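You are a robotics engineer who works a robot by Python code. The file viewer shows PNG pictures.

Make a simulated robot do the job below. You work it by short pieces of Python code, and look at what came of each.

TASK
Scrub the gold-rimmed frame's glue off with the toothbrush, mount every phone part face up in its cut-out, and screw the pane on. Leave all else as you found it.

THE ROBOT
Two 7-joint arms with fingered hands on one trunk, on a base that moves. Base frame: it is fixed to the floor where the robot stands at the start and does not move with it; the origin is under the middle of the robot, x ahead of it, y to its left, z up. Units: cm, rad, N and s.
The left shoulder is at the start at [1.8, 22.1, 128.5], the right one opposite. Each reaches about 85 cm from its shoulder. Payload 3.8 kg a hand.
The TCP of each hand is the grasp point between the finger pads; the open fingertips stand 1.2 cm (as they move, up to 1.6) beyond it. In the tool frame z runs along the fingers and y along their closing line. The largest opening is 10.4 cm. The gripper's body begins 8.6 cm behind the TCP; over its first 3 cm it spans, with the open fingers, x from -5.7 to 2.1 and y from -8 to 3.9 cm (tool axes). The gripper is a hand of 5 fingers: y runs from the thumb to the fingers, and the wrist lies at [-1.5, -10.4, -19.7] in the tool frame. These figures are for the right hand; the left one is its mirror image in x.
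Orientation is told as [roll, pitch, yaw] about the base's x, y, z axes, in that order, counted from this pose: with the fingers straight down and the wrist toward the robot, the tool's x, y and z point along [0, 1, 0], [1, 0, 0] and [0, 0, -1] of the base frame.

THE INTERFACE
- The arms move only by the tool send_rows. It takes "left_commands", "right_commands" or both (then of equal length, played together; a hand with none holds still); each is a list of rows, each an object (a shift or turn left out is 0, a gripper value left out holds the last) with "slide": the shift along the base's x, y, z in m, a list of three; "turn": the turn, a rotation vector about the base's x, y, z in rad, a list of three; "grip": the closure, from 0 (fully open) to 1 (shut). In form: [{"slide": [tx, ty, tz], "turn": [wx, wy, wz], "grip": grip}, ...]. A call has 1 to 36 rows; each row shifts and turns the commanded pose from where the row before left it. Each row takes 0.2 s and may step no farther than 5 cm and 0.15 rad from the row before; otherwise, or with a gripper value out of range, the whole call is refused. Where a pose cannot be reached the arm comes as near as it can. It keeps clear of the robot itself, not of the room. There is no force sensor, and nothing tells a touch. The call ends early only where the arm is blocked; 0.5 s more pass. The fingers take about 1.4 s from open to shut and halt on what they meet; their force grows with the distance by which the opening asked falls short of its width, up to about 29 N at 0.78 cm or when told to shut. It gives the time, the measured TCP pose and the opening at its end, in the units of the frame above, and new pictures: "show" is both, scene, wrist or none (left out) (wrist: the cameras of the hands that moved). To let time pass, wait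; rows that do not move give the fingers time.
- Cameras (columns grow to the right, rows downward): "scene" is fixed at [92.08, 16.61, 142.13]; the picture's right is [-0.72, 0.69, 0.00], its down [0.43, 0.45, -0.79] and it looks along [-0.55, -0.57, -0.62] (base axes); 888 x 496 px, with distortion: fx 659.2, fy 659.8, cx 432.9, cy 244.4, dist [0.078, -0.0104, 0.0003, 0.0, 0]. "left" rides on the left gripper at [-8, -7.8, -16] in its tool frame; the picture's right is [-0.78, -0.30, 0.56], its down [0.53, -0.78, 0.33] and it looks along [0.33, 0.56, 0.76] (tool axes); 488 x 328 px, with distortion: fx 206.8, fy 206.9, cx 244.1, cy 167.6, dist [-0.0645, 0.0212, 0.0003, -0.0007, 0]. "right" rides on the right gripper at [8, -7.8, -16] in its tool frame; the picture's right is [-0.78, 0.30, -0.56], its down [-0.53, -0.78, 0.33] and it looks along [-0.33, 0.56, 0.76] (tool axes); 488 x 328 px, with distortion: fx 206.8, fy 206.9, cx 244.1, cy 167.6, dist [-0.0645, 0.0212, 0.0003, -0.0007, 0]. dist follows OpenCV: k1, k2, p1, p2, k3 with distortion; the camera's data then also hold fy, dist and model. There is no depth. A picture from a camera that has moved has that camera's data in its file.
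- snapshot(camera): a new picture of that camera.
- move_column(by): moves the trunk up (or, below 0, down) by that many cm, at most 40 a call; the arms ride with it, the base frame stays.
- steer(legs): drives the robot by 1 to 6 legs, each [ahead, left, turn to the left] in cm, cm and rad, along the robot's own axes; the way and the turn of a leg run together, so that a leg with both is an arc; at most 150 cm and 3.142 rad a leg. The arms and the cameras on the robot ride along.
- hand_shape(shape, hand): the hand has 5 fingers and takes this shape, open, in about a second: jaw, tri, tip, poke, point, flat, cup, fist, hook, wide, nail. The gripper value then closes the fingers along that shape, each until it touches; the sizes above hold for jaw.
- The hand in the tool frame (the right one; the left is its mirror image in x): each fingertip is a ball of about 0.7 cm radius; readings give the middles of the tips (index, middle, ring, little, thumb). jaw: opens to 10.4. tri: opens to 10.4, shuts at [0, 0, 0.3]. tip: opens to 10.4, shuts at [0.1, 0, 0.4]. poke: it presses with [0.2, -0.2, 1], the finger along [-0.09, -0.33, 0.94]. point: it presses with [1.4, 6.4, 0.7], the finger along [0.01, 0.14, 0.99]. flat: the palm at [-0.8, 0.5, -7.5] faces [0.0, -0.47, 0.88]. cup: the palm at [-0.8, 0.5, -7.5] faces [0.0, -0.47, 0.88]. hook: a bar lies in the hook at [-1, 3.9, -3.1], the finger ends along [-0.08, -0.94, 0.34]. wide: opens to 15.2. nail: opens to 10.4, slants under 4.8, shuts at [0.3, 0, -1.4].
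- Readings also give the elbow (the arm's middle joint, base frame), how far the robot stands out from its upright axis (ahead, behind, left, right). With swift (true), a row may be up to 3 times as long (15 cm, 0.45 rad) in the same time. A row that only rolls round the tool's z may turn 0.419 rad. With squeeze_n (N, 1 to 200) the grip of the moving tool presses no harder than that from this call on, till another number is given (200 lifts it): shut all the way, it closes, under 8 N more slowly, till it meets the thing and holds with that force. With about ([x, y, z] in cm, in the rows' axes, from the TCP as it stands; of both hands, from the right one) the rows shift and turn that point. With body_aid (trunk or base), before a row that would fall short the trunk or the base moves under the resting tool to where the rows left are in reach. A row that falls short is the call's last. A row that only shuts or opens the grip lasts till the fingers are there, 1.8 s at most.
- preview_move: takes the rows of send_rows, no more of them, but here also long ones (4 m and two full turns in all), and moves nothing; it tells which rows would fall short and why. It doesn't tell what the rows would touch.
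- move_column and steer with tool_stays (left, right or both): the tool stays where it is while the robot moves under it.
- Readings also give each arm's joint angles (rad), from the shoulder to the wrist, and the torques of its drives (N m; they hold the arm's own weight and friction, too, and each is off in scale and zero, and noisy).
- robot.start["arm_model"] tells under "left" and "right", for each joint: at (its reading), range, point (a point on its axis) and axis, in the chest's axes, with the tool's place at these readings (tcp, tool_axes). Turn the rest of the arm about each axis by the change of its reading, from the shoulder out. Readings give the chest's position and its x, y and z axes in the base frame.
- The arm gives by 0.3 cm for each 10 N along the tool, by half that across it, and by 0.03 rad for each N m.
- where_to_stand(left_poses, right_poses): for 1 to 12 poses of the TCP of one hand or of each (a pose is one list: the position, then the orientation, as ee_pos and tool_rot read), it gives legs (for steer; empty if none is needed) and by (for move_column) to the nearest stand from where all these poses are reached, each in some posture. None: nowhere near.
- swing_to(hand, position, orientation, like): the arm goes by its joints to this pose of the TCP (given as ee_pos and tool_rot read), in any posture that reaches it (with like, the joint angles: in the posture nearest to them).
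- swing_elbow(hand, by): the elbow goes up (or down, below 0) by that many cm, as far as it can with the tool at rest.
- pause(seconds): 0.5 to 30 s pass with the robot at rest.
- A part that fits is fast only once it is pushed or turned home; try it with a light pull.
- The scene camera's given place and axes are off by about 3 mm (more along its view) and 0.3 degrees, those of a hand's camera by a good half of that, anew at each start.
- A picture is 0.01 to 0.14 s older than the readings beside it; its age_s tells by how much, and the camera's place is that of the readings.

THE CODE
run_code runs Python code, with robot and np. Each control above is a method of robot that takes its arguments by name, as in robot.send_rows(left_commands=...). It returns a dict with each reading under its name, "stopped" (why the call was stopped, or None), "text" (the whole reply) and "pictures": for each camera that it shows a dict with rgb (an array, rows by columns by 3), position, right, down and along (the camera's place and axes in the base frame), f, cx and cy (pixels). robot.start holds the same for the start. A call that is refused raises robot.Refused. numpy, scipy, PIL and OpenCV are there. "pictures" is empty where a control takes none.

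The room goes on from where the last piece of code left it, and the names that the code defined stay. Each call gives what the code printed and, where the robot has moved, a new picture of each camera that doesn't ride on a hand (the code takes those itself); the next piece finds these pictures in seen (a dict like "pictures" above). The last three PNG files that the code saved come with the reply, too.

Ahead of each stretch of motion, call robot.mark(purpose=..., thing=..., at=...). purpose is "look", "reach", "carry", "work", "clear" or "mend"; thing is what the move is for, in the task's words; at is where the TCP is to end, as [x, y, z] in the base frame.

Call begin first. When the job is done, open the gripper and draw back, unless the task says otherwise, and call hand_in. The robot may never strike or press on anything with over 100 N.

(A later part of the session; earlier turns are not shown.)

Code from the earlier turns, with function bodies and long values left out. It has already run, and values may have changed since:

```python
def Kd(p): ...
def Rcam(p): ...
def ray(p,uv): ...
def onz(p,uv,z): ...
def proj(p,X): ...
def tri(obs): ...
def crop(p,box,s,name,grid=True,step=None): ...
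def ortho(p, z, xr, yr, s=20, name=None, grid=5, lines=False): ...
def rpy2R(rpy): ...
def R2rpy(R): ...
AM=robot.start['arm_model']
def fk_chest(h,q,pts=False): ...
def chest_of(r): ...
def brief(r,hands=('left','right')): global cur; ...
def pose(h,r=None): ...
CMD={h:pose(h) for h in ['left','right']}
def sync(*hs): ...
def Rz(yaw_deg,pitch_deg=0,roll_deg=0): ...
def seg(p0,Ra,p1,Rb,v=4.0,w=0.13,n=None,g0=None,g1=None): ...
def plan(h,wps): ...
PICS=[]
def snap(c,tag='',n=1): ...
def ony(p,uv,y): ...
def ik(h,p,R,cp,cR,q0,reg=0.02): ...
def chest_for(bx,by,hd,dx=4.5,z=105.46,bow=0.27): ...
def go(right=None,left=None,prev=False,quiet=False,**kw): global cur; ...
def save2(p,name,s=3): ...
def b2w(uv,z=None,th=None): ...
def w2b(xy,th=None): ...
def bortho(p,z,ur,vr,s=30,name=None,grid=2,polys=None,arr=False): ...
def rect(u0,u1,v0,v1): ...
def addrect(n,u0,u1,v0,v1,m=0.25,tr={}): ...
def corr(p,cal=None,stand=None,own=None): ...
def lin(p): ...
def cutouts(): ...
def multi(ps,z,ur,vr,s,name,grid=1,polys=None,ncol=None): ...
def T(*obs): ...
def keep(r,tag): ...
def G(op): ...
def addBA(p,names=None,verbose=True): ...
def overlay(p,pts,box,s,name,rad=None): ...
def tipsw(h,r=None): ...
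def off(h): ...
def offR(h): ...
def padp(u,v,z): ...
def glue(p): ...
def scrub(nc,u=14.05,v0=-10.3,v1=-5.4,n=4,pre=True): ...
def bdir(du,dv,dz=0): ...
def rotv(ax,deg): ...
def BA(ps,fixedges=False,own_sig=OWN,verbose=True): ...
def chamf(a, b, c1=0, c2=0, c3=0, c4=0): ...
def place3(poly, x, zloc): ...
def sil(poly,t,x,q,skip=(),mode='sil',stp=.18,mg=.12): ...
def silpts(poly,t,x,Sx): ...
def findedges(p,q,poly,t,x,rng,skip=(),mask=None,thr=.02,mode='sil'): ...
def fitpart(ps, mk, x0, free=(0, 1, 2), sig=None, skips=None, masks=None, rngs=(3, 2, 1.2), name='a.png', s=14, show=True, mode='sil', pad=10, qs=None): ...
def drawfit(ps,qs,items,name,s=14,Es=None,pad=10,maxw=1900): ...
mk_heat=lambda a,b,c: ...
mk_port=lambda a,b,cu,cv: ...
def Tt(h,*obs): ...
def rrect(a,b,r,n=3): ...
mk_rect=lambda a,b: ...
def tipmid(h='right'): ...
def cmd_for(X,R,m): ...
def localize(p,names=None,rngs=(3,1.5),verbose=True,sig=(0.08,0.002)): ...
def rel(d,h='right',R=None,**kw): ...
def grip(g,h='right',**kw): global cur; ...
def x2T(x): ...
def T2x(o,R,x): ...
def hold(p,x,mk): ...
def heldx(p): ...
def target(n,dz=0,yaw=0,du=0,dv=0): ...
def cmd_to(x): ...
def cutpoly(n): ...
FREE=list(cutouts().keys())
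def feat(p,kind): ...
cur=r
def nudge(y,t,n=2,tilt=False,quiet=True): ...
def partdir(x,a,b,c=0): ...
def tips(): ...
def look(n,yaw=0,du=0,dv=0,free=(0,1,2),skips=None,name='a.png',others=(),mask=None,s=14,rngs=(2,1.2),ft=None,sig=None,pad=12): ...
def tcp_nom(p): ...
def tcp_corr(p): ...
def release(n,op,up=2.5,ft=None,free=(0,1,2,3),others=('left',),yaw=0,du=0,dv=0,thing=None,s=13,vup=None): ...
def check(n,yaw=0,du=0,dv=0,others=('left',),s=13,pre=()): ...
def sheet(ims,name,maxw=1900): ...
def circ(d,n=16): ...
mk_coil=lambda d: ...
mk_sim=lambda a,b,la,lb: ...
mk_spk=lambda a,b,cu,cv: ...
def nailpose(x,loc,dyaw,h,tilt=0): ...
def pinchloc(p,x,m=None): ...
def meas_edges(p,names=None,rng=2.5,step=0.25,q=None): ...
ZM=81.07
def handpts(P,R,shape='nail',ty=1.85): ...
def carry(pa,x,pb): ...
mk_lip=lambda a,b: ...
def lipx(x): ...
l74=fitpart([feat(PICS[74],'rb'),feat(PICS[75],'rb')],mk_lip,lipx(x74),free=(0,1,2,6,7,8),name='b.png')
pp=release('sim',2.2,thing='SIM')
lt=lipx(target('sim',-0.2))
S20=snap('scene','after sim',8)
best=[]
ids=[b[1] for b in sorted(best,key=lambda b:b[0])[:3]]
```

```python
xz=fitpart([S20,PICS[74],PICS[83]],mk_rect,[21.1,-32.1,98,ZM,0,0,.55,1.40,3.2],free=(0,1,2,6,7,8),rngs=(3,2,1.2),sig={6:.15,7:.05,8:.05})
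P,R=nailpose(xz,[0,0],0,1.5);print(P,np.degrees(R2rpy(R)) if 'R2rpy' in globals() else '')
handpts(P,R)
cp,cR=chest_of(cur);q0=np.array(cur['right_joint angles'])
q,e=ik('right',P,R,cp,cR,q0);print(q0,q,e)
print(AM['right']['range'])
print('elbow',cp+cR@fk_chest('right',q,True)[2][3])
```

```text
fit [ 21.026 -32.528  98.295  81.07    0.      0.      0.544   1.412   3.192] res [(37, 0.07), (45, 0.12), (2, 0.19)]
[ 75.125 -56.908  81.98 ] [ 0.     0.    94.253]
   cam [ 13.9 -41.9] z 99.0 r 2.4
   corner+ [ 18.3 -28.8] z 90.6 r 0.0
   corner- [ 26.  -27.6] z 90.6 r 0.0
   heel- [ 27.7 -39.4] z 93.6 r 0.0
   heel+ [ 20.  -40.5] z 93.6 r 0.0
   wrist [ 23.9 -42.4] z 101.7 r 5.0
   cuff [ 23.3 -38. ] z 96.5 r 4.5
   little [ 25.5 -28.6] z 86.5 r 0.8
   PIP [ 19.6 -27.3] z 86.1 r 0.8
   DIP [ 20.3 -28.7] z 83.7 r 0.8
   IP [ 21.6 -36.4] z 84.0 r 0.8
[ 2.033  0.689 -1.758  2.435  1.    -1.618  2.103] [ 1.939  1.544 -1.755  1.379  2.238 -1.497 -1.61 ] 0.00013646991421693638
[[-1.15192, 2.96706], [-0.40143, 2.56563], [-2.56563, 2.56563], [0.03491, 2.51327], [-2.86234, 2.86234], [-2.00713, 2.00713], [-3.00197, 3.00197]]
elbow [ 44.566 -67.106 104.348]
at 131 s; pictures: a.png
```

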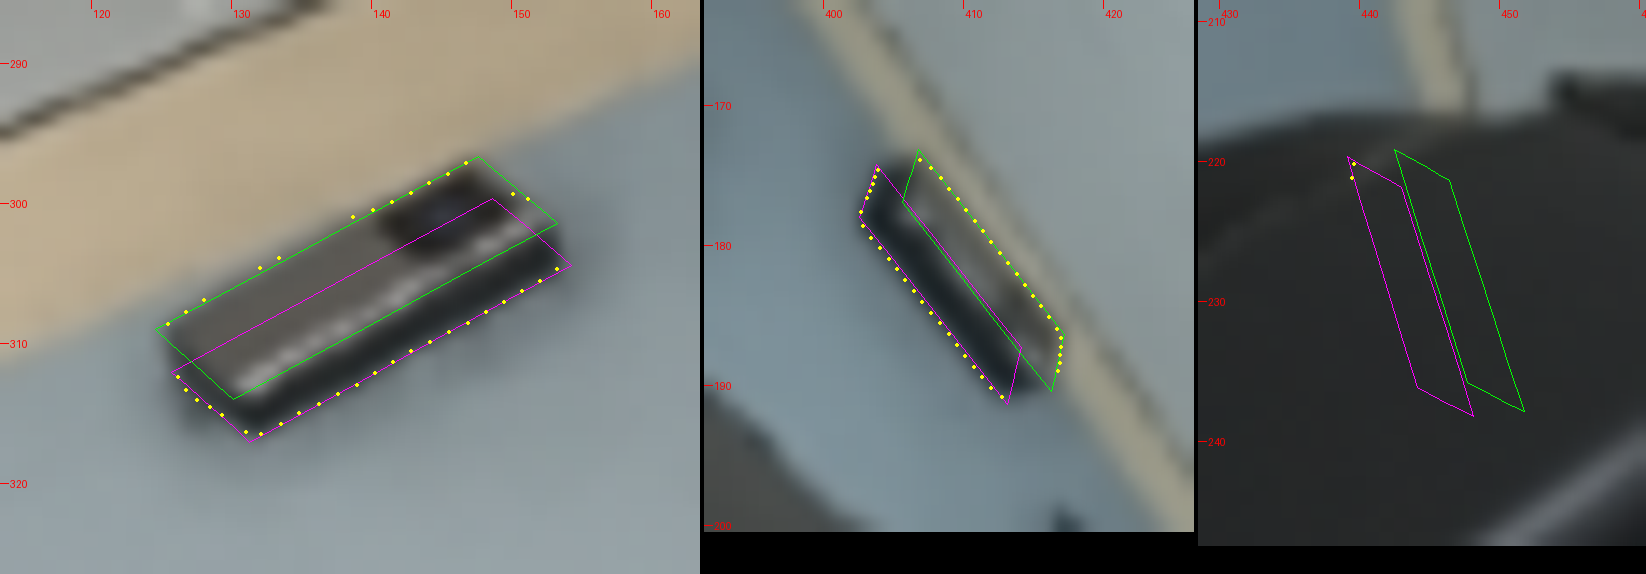

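```python
P2,R2_=nailpose(xz,[0,0],-180,1.5)
q,e=ik('right',P2,R2_,cp,cR,q0);print(q,e,'elbow',cp+cR@fk_chest('right',q,True)[2][3])
handpts(P2,R2_)
p0,R0=CMD['right']
wps=[dict(p=p0+[1,-3,3.5],R=Rz(-10),n=2,g=G(2.4)),dict(p=P2+[-1,2,4],R=R2_,v=4.5),dict(p=P2,n=3)]
r=go(right=wps,prev=True)
```

```text
[ 1.999  1.48  -1.82   1.958  1.028 -1.87   2.17 ] 8.502651607409946e-06 elbow [ 46.25  -66.371 104.674]
   cam [ 27.8 -22.9] z 99.0 r 2.4
   corner+ [ 23.3 -36.1] z 90.6 r 0.0
   corner- [ 15.6 -37.2] z 90.6 r 0.0
   heel- [ 13.9 -25.4] z 93.6 r 0.0
   heel+ [ 21.6 -24.3] z 93.6 r 0.0
   wrist [ 17.7 -22.4] z 101.7 r 5.0
   cuff [ 18.3 -26.8] z 96.5 r 4.5
   little [ 16.2 -36.2] z 86.5 r 0.8
   PIP [ 22.  -37.6] z 86.1 r 0.8
   DIP [ 21.3 -36.1] z 83.7 r 0.8
   IP [ 20.1 -28.4] z 84.0 r 0.8
preview 15 every row is in reach
right fingertips at the last pose, as now bent (base frame): [[75.4, -59.0, 83.2], [74.2, -56.9, 86.6], [72.6, -56.7, 87.3], [71.4, -56.7, 88.0], [75.2, -55.3, 83.3]]
at 131 s; pictures: scene
```

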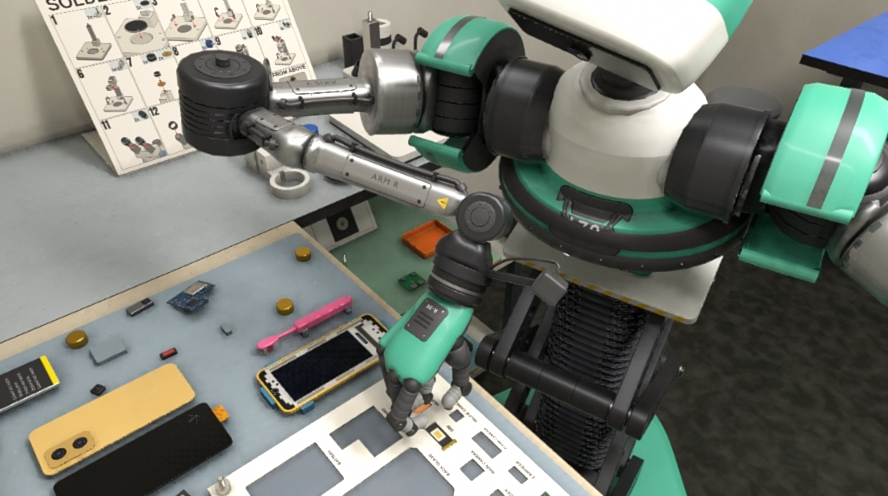

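```python
robot.mark(purpose='reach',thing='zoom camera',at=list(map(float,P2-[0,0,1.4])))
go(right=wps)
Z1=snap('right','zoom1',8);SZ1=snap('scene','zoom1',6)
crop(Z1,(0,0,488,328),3,'b.png',grid=False)
xz1=fitpart([Z1,S20],mk_rect,xz,free=(0,1,2,6,7,8),rngs=(3,2,1.2),sig={6:.15,7:.05,8:.05})
print(pinchloc(Z1,xz1))
```

```text
right t 134.3 pos [ 74.94 -57.26  81.71] err [ 0.1  -0.17 -0.27] rpy [ -0.4  -0.1 -85.7] open 2.42 elbow [46.7, -66.57, 104.59] q [1.887, 1.471, -1.719, 1.943, 1.018, -1.869, 2.162] chest [24.35, -19.47, 105.88]
fit [ 21.005 -32.421  97.26   81.07    0.      0.      0.681   1.31    3.173] res [(25, 0.15), (32, 0.21)]
[-0.177 -0.025  1.491]
at 134 s; pictures: scene, b.png, a.png
```

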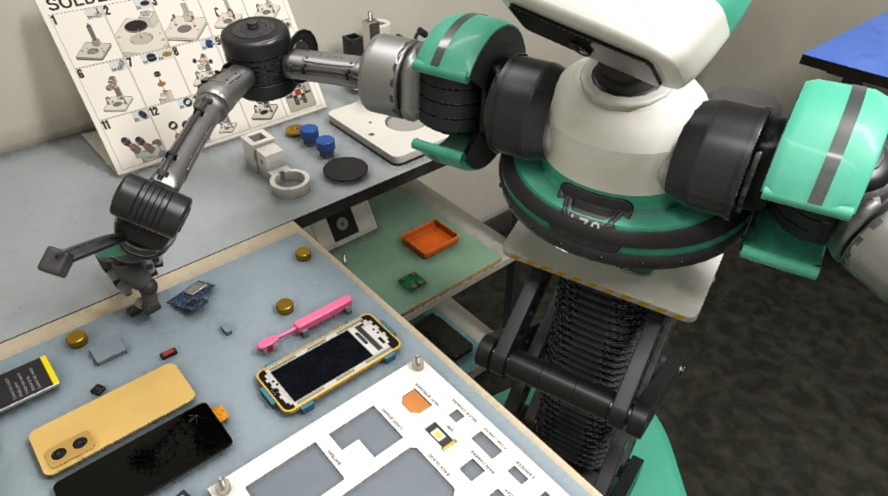

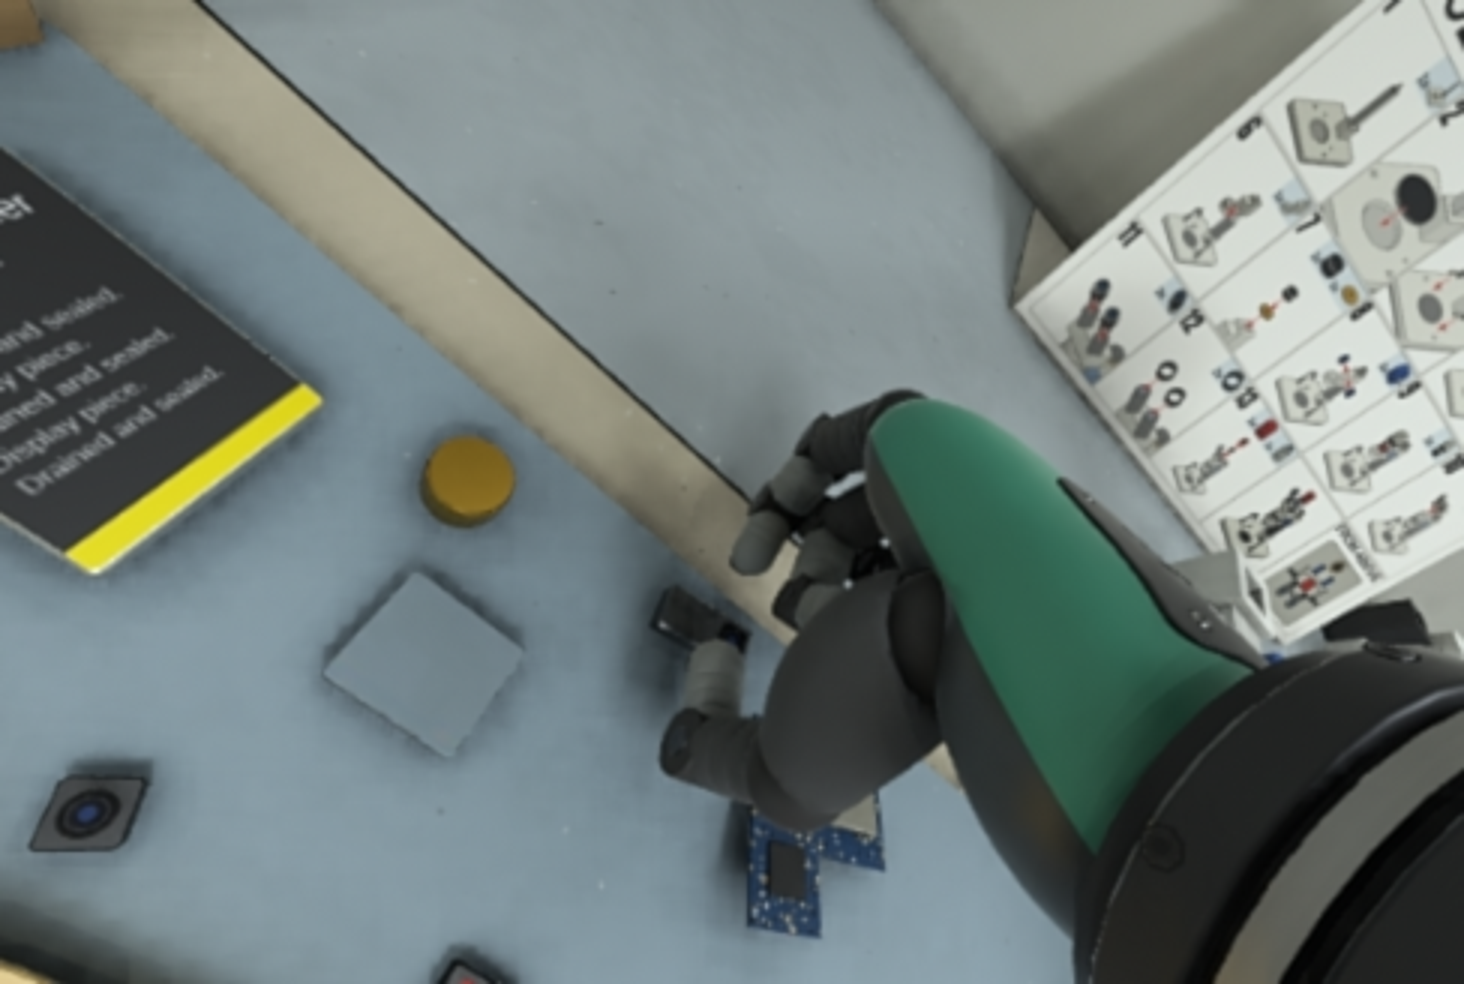

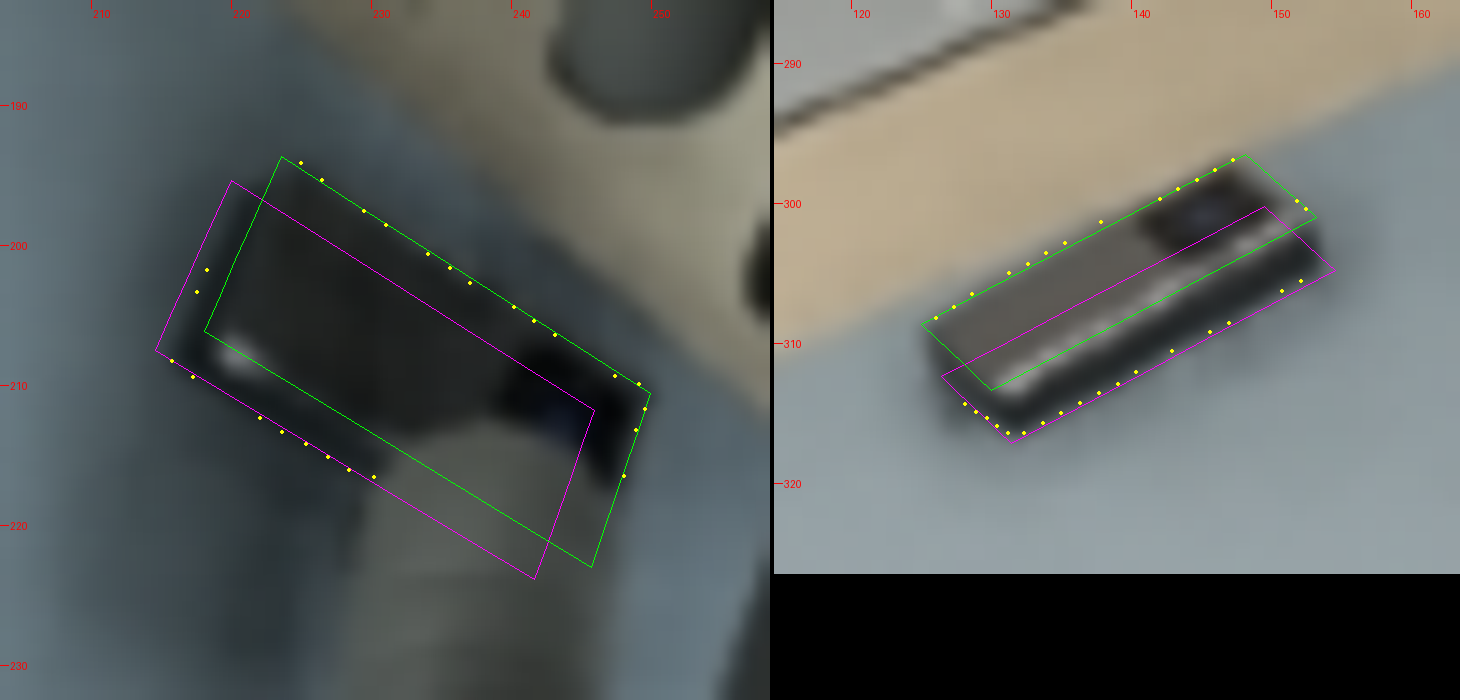

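```python
xz1[6:]=[.58,1.40,3.2]
xz1=fitpart([Z1],mk_rect,xz1,free=(0,1,2),rngs=(2,1.2),show=False)
pl_=pinchloc(Z1,xz1);print(pl_)
d=partdir(xz1,-pl_[0],-pl_[1],0)
p0,R0=CMD['right'];R1=rotv([0,0,1],xz1[2]-98.295)@R0
go(right=[dict(p=p0+d+[0,0,-.7],R=R1,n=2),dict(p=p0+d+[0,0,-pl_[2]+0.02],n=3)])
tips()
Z2=snap('right','zoom2',6)
xz2=fitpart([Z2],mk_rect,xz1,free=(0,1,2),rngs=(2,1.2),show=True);print(pinchloc(Z2,xz2))
```

```text
fit [ 20.895 -32.438  96.264  81.07    0.      0.      0.58    1.4     3.2  ] res [(30, 0.09)]
[-0.171 -0.14   1.491]
right t 135.5 pos [ 74.84 -57.12  80.31] err [ 0.15 -0.2  -0.2 ] rpy [ -0.3  -0.1 -87.4] open 2.42 elbow [46.8, -66.48, 104.69] q [1.855, 1.457, -1.731, 1.934, 1.019, -1.854, 2.217] chest [24.36, -19.48, 105.88]
tips [0.23, 1.9, -1.35] [0.23, -1.93, -1.53] gap 3.83
fit [ 20.958 -32.537  94.885  81.07    0.      0.      0.58    1.4     3.2  ] res [(27, 0.16)]
[-0.017  0.039 -0.014]
at 136 s; pictures: scene, a.png
```

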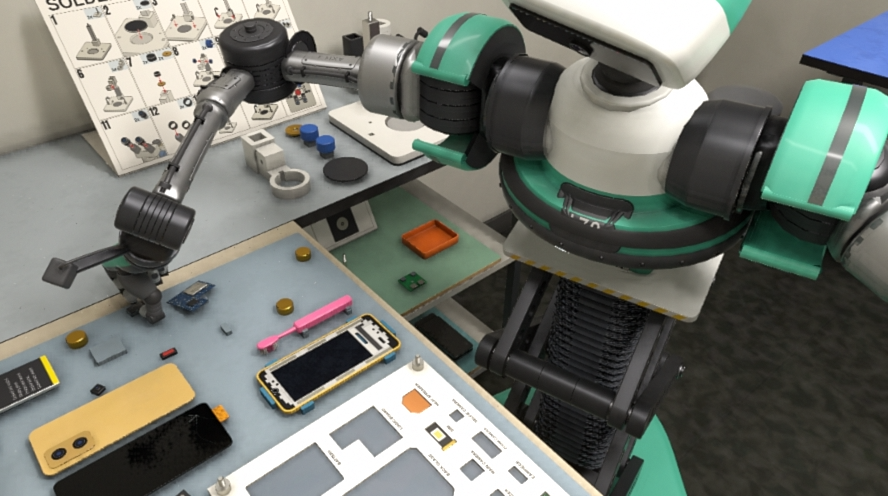

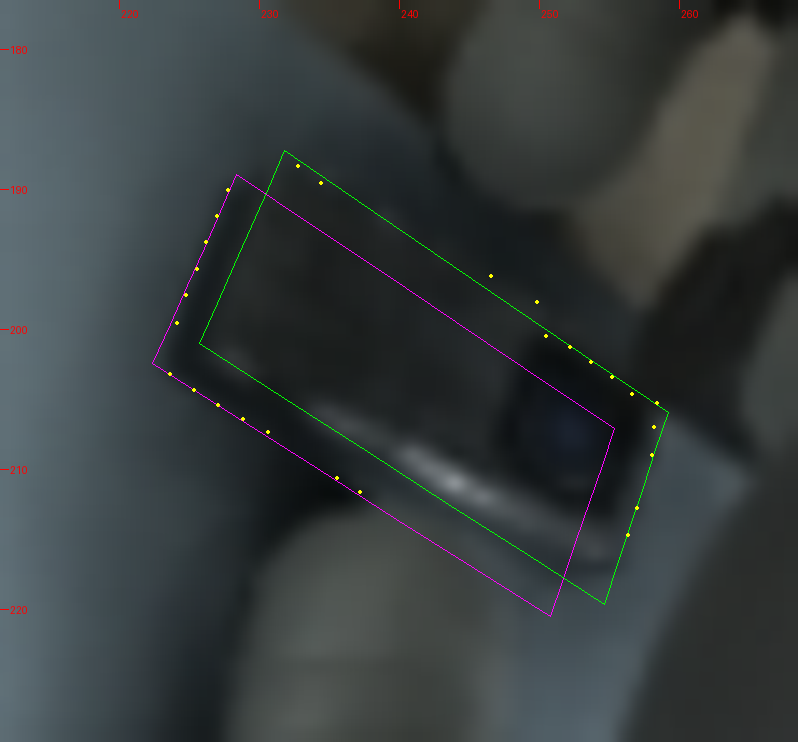

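```python
grip(1,squeeze_n=5);tips()
Z3=snap('right','zoom3',6)
xz3=fitpart([Z3],mk_rect,xz2,free=(0,1,2),rngs=(2,1.2),show=True);print(pinchloc(Z3,xz3))
```

```text
grip 137.1 open 1.03 [0.39, 1.15, -1.38] [-0.81, -0.41, -5.3] [0.29, -1.42, -1.59] pos [74.86, -57.13, 80.33] None
tips [0.39, 1.15, -1.38] [0.29, -1.42, -1.59] gap 2.57
fit [ 20.964 -32.524  94.438  81.07    0.      0.      0.58    1.4     3.2  ] res [(26, 0.19)]
[-0.055  0.027  0.004]
at 137 s; pictures: scene, a.png
```

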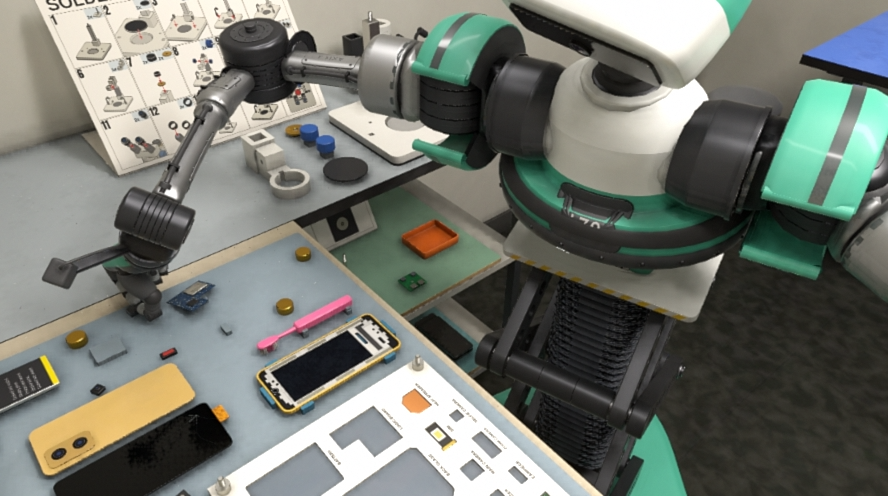

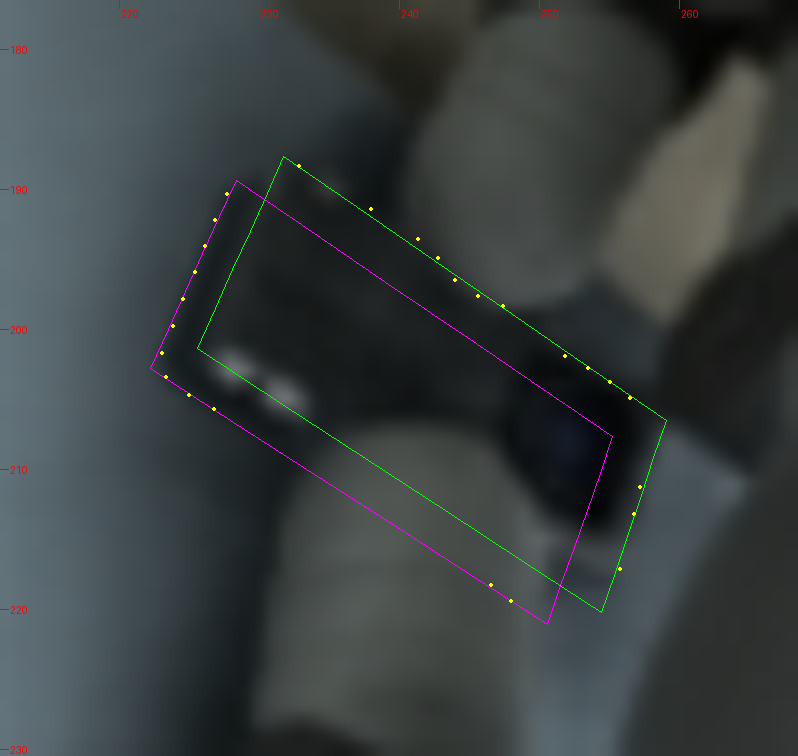

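```python
xz3[2]=95.3
hold(Z3,xz3,mk_rect)
Pt,Rt=cmd_to(target('zoom',0.7,180))
robot.mark(purpose='carry',thing='zoom camera',at=list(map(float,Pt-[0,0,.6])))
p0,R0=CMD['right']
wps=[dict(p=p0+[0,0,.6],n=1),dict(p=p0+[0,0,2],n=2),dict(p=p0+[-1,2,4.5],R=rotv([0,0,1],5)@R0,n=2),dict(p=Pt+[1,-3,2.8],R=Rt,v=4),dict(p=Pt+[0,-.3,1.2],n=2),dict(p=Pt,n=2)]
go(right=wps);tips()
ps,y=look('zoom',180,others=['left','scene'],free=(0,1,2,3),rngs=(2.5,1.5,1.2))
```

```text
in tool [ 0.179 -0.134 -0.737]
right t 141.6 pos [ 58.61 -10.43  82.43] err [ 0.14 -0.06 -0.1 ] rpy [-0.9 -0.2 -2.6] open 0.95 elbow [62.63, -40.11, 109.59] q [2.007, 0.349, -1.789, 2.248, 1.082, -1.737, 2.189] chest [24.21, -19.47, 106.0]
tips [0.28, 1.16, -1.25] [0.32, -1.43, -1.49] gap 2.59
loc right 396 res 0.06 [-0.086 -0.028  0.026] [-0.1   -0.032 -0.03 ]
loc left 591 res 0.09 [ 0.017  0.041 -0.095] [ 0.092  0.051 -0.026]
carried [  1.161  12.957 179.98   83.072   0.508  -0.026]
fit [  1.147  13.004 182.001  83.038   0.508  -0.026   0.58    1.4     3.2  ] res [(29, 0.25), (26, 0.19), (22, 0.26)]
to go (u,v,yaw,height) [-0.018 -0.002] -2.0 0.625
at 142 s; pictures: scene, a.png
```

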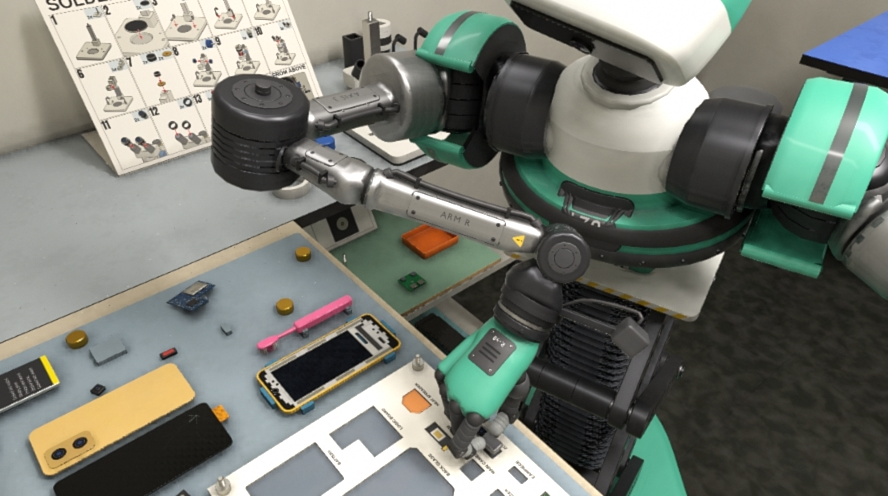

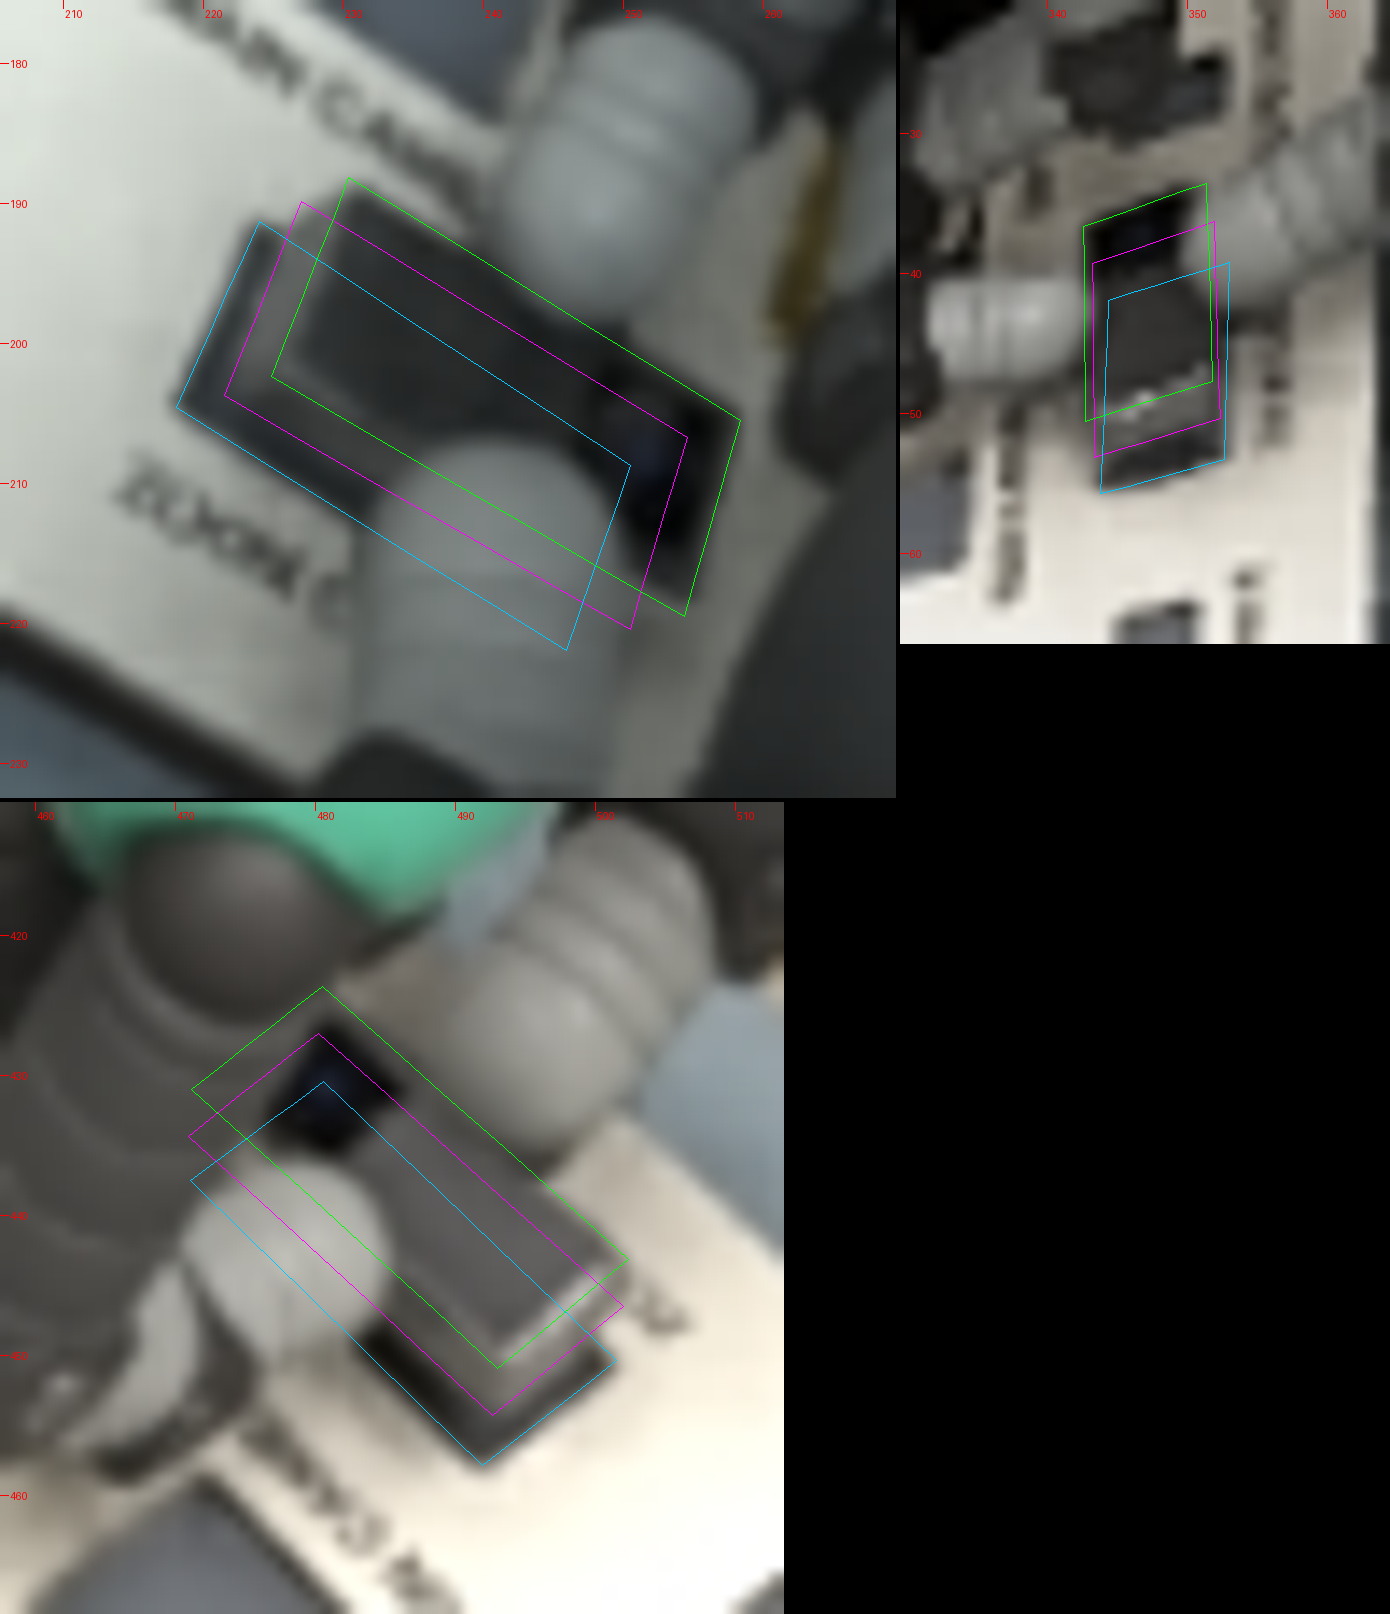

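```python
y[2]=181.5;y[3]=83.055
hold(ps[0],y,mk_rect)
nudge(y,target('zoom',0.04,180),n=3);tips()
ps,y=look('zoom',180,others=['left','scene'],free=(0,1,2),rngs=(1.5,1.2))
```

```text
in tool [ 0.225 -0.147 -0.72 ]
tips [0.28, 1.16, -1.25] [0.32, -1.43, -1.49] gap 2.59
loc right 397 res 0.05 [-0.152  0.118  0.005] [-0.002  0.022 -0.032]
loc left 586 res 0.09 [-0.004  0.054 -0.08 ] [ 0.084  0.04  -0.024]
carried [   1.231   13.05  -179.935   82.407    0.39    -0.038]
fit [   1.236   13.05  -179.364   82.407    0.39    -0.038    0.58     1.4      3.2  ] res [(23, 0.12), (24, 0.16), (29, 0.12)]
to go (u,v,yaw,height) [-0.107 -0.048] -0.64 -0.006
at 143 s; pictures: scene, a.png
```

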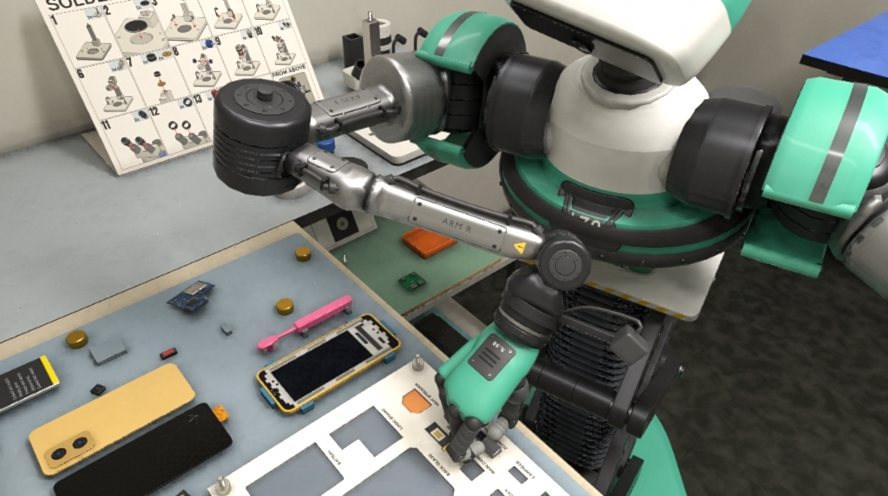

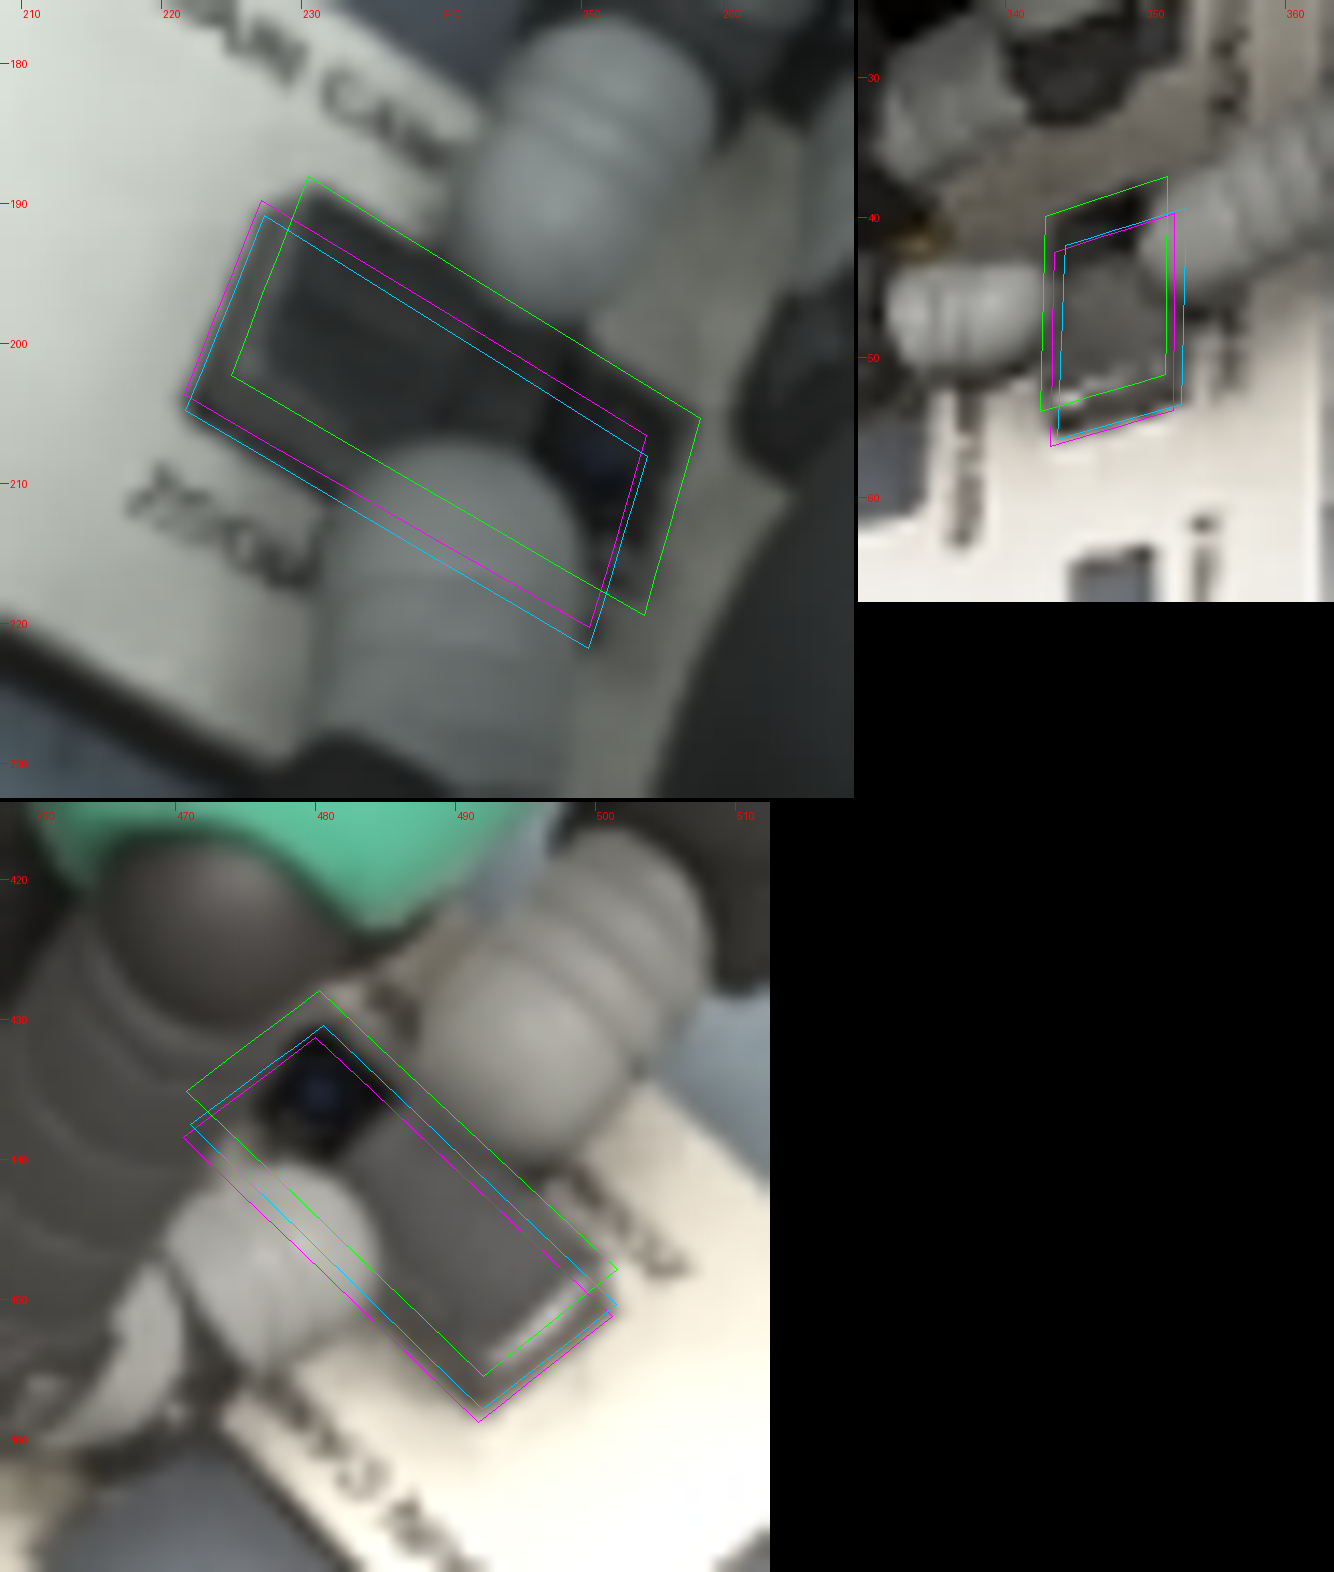

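```python
x=heldx(ps[0]);x[2]=180.3
nudge(x,target('zoom',0.03,180),n=2);tips()
ps,y=look('zoom',180,others=['left','scene'],free=(0,1,2),rngs=(1.5,1.2),s=9)
```

```text
tips [0.35, 1.09, -1.43] [0.32, -1.43, -1.49] gap 2.52
loc right 400 res 0.06 [-0.081 -0.002 -0.028] [-0.002 -0.043  0.094]
loc left 593 res 0.08 [ 0.036  0.049 -0.074] [ 0.088  0.047 -0.03 ]
carried [  1.057  12.968 179.592  82.453   0.405  -0.007]
fit [  1.063  12.983 179.789  82.453   0.405  -0.007   0.58    1.4     3.2  ] res [(24, 0.13), (34, 0.23), (12, 0.29)]
to go (u,v,yaw,height) [0.066 0.018] 0.21 0.04
at 144 s; pictures: scene, a.png
```

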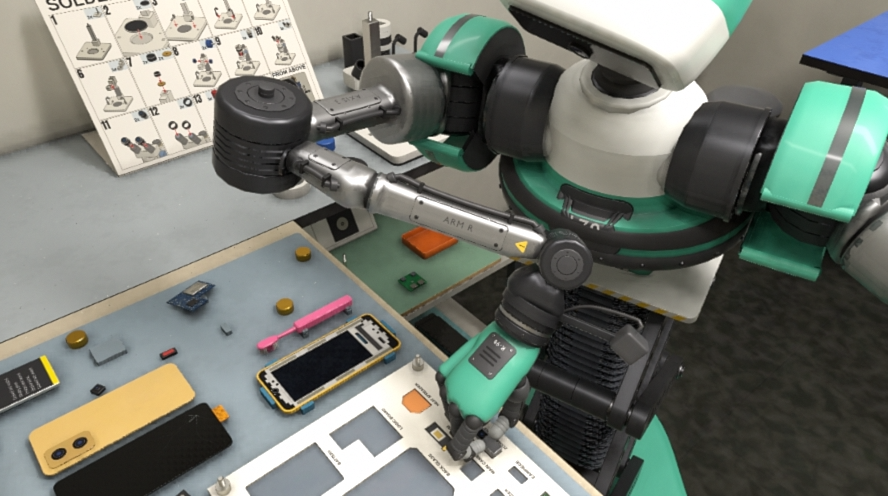

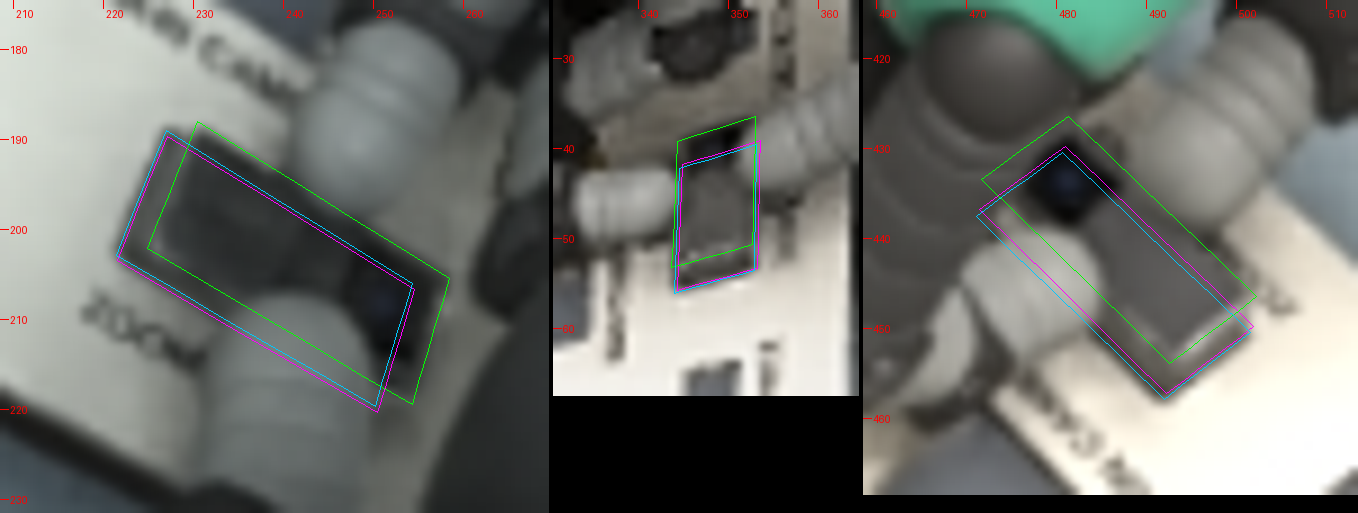

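```python
x=heldx(ps[0]);x[2]=179.9
nudge(x,target('zoom',0.03,180,du=-0.01),n=1);tips()
ps,y=look('zoom',180,others=['left'],free=(0,1,2),rngs=(1.5,1.2),s=9)
```

```text
tips [0.35, 1.09, -1.43] [0.32, -1.43, -1.49] gap 2.52
loc right 397 res 0.05 [ 0.029  0.079 -0.039] [-0.038 -0.075  0.044]
loc left 591 res 0.09 [ 0.003  0.054 -0.084] [ 0.085  0.041 -0.023]
carried [  1.109  13.005 179.545  82.459   0.476  -0.032]
fit [  1.087  13.06  180.671  82.459   0.476  -0.032   0.58    1.4     3.2  ] res [(31, 0.15), (34, 0.2)]
to go (u,v,yaw,height) [ 0.042 -0.058] -0.67 0.046
at 144 s; pictures: scene, a.png
```

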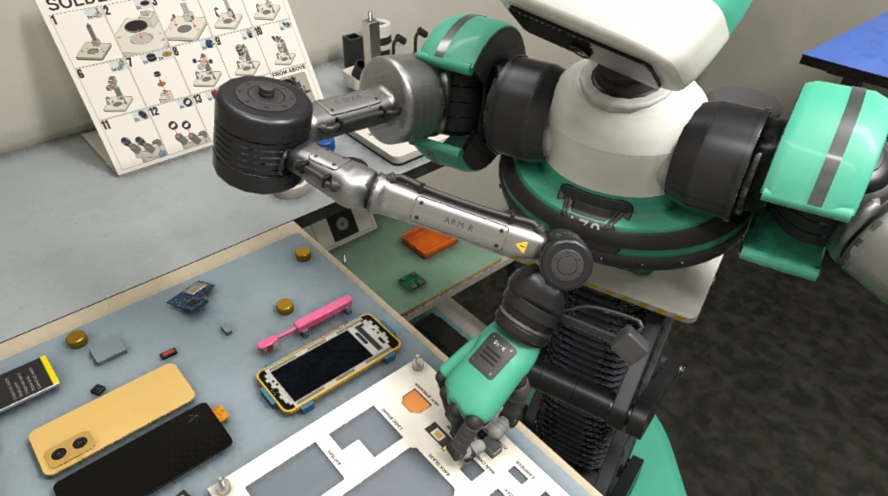

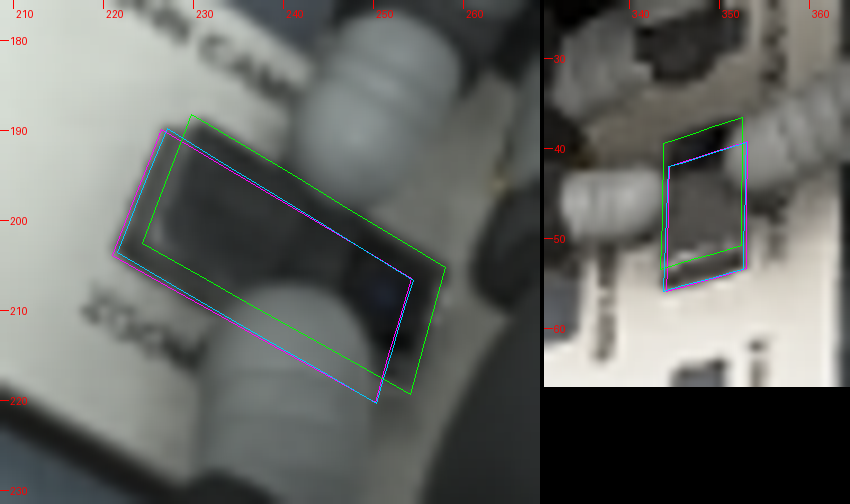

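```python
pp=release('zoom',2.2,yaw=180,thing='zoom camera',others=('left','scene'))
t=target('zoom',-0.25,180)
xx=fitpart(pp,mk_rect,t,free=(0,1,2,3),name='c.png',rngs=(2,1.2),s=9)
```

```text
grip 145.6 open 2.16 [0.26, 1.82, -1.25] [-0.84, -0.39, -4.77] [0.25, -1.91, -1.49] pos [58.6, -10.42, 81.84] None
fit [  1.141  12.93  180.989  82.113   0.      0.      0.58    1.4     3.2  ] res [(27, 0.07), (28, 0.15), (43, 0.16), (35, 0.15)]
at 147 s; pictures: scene, b.png, c.png
```

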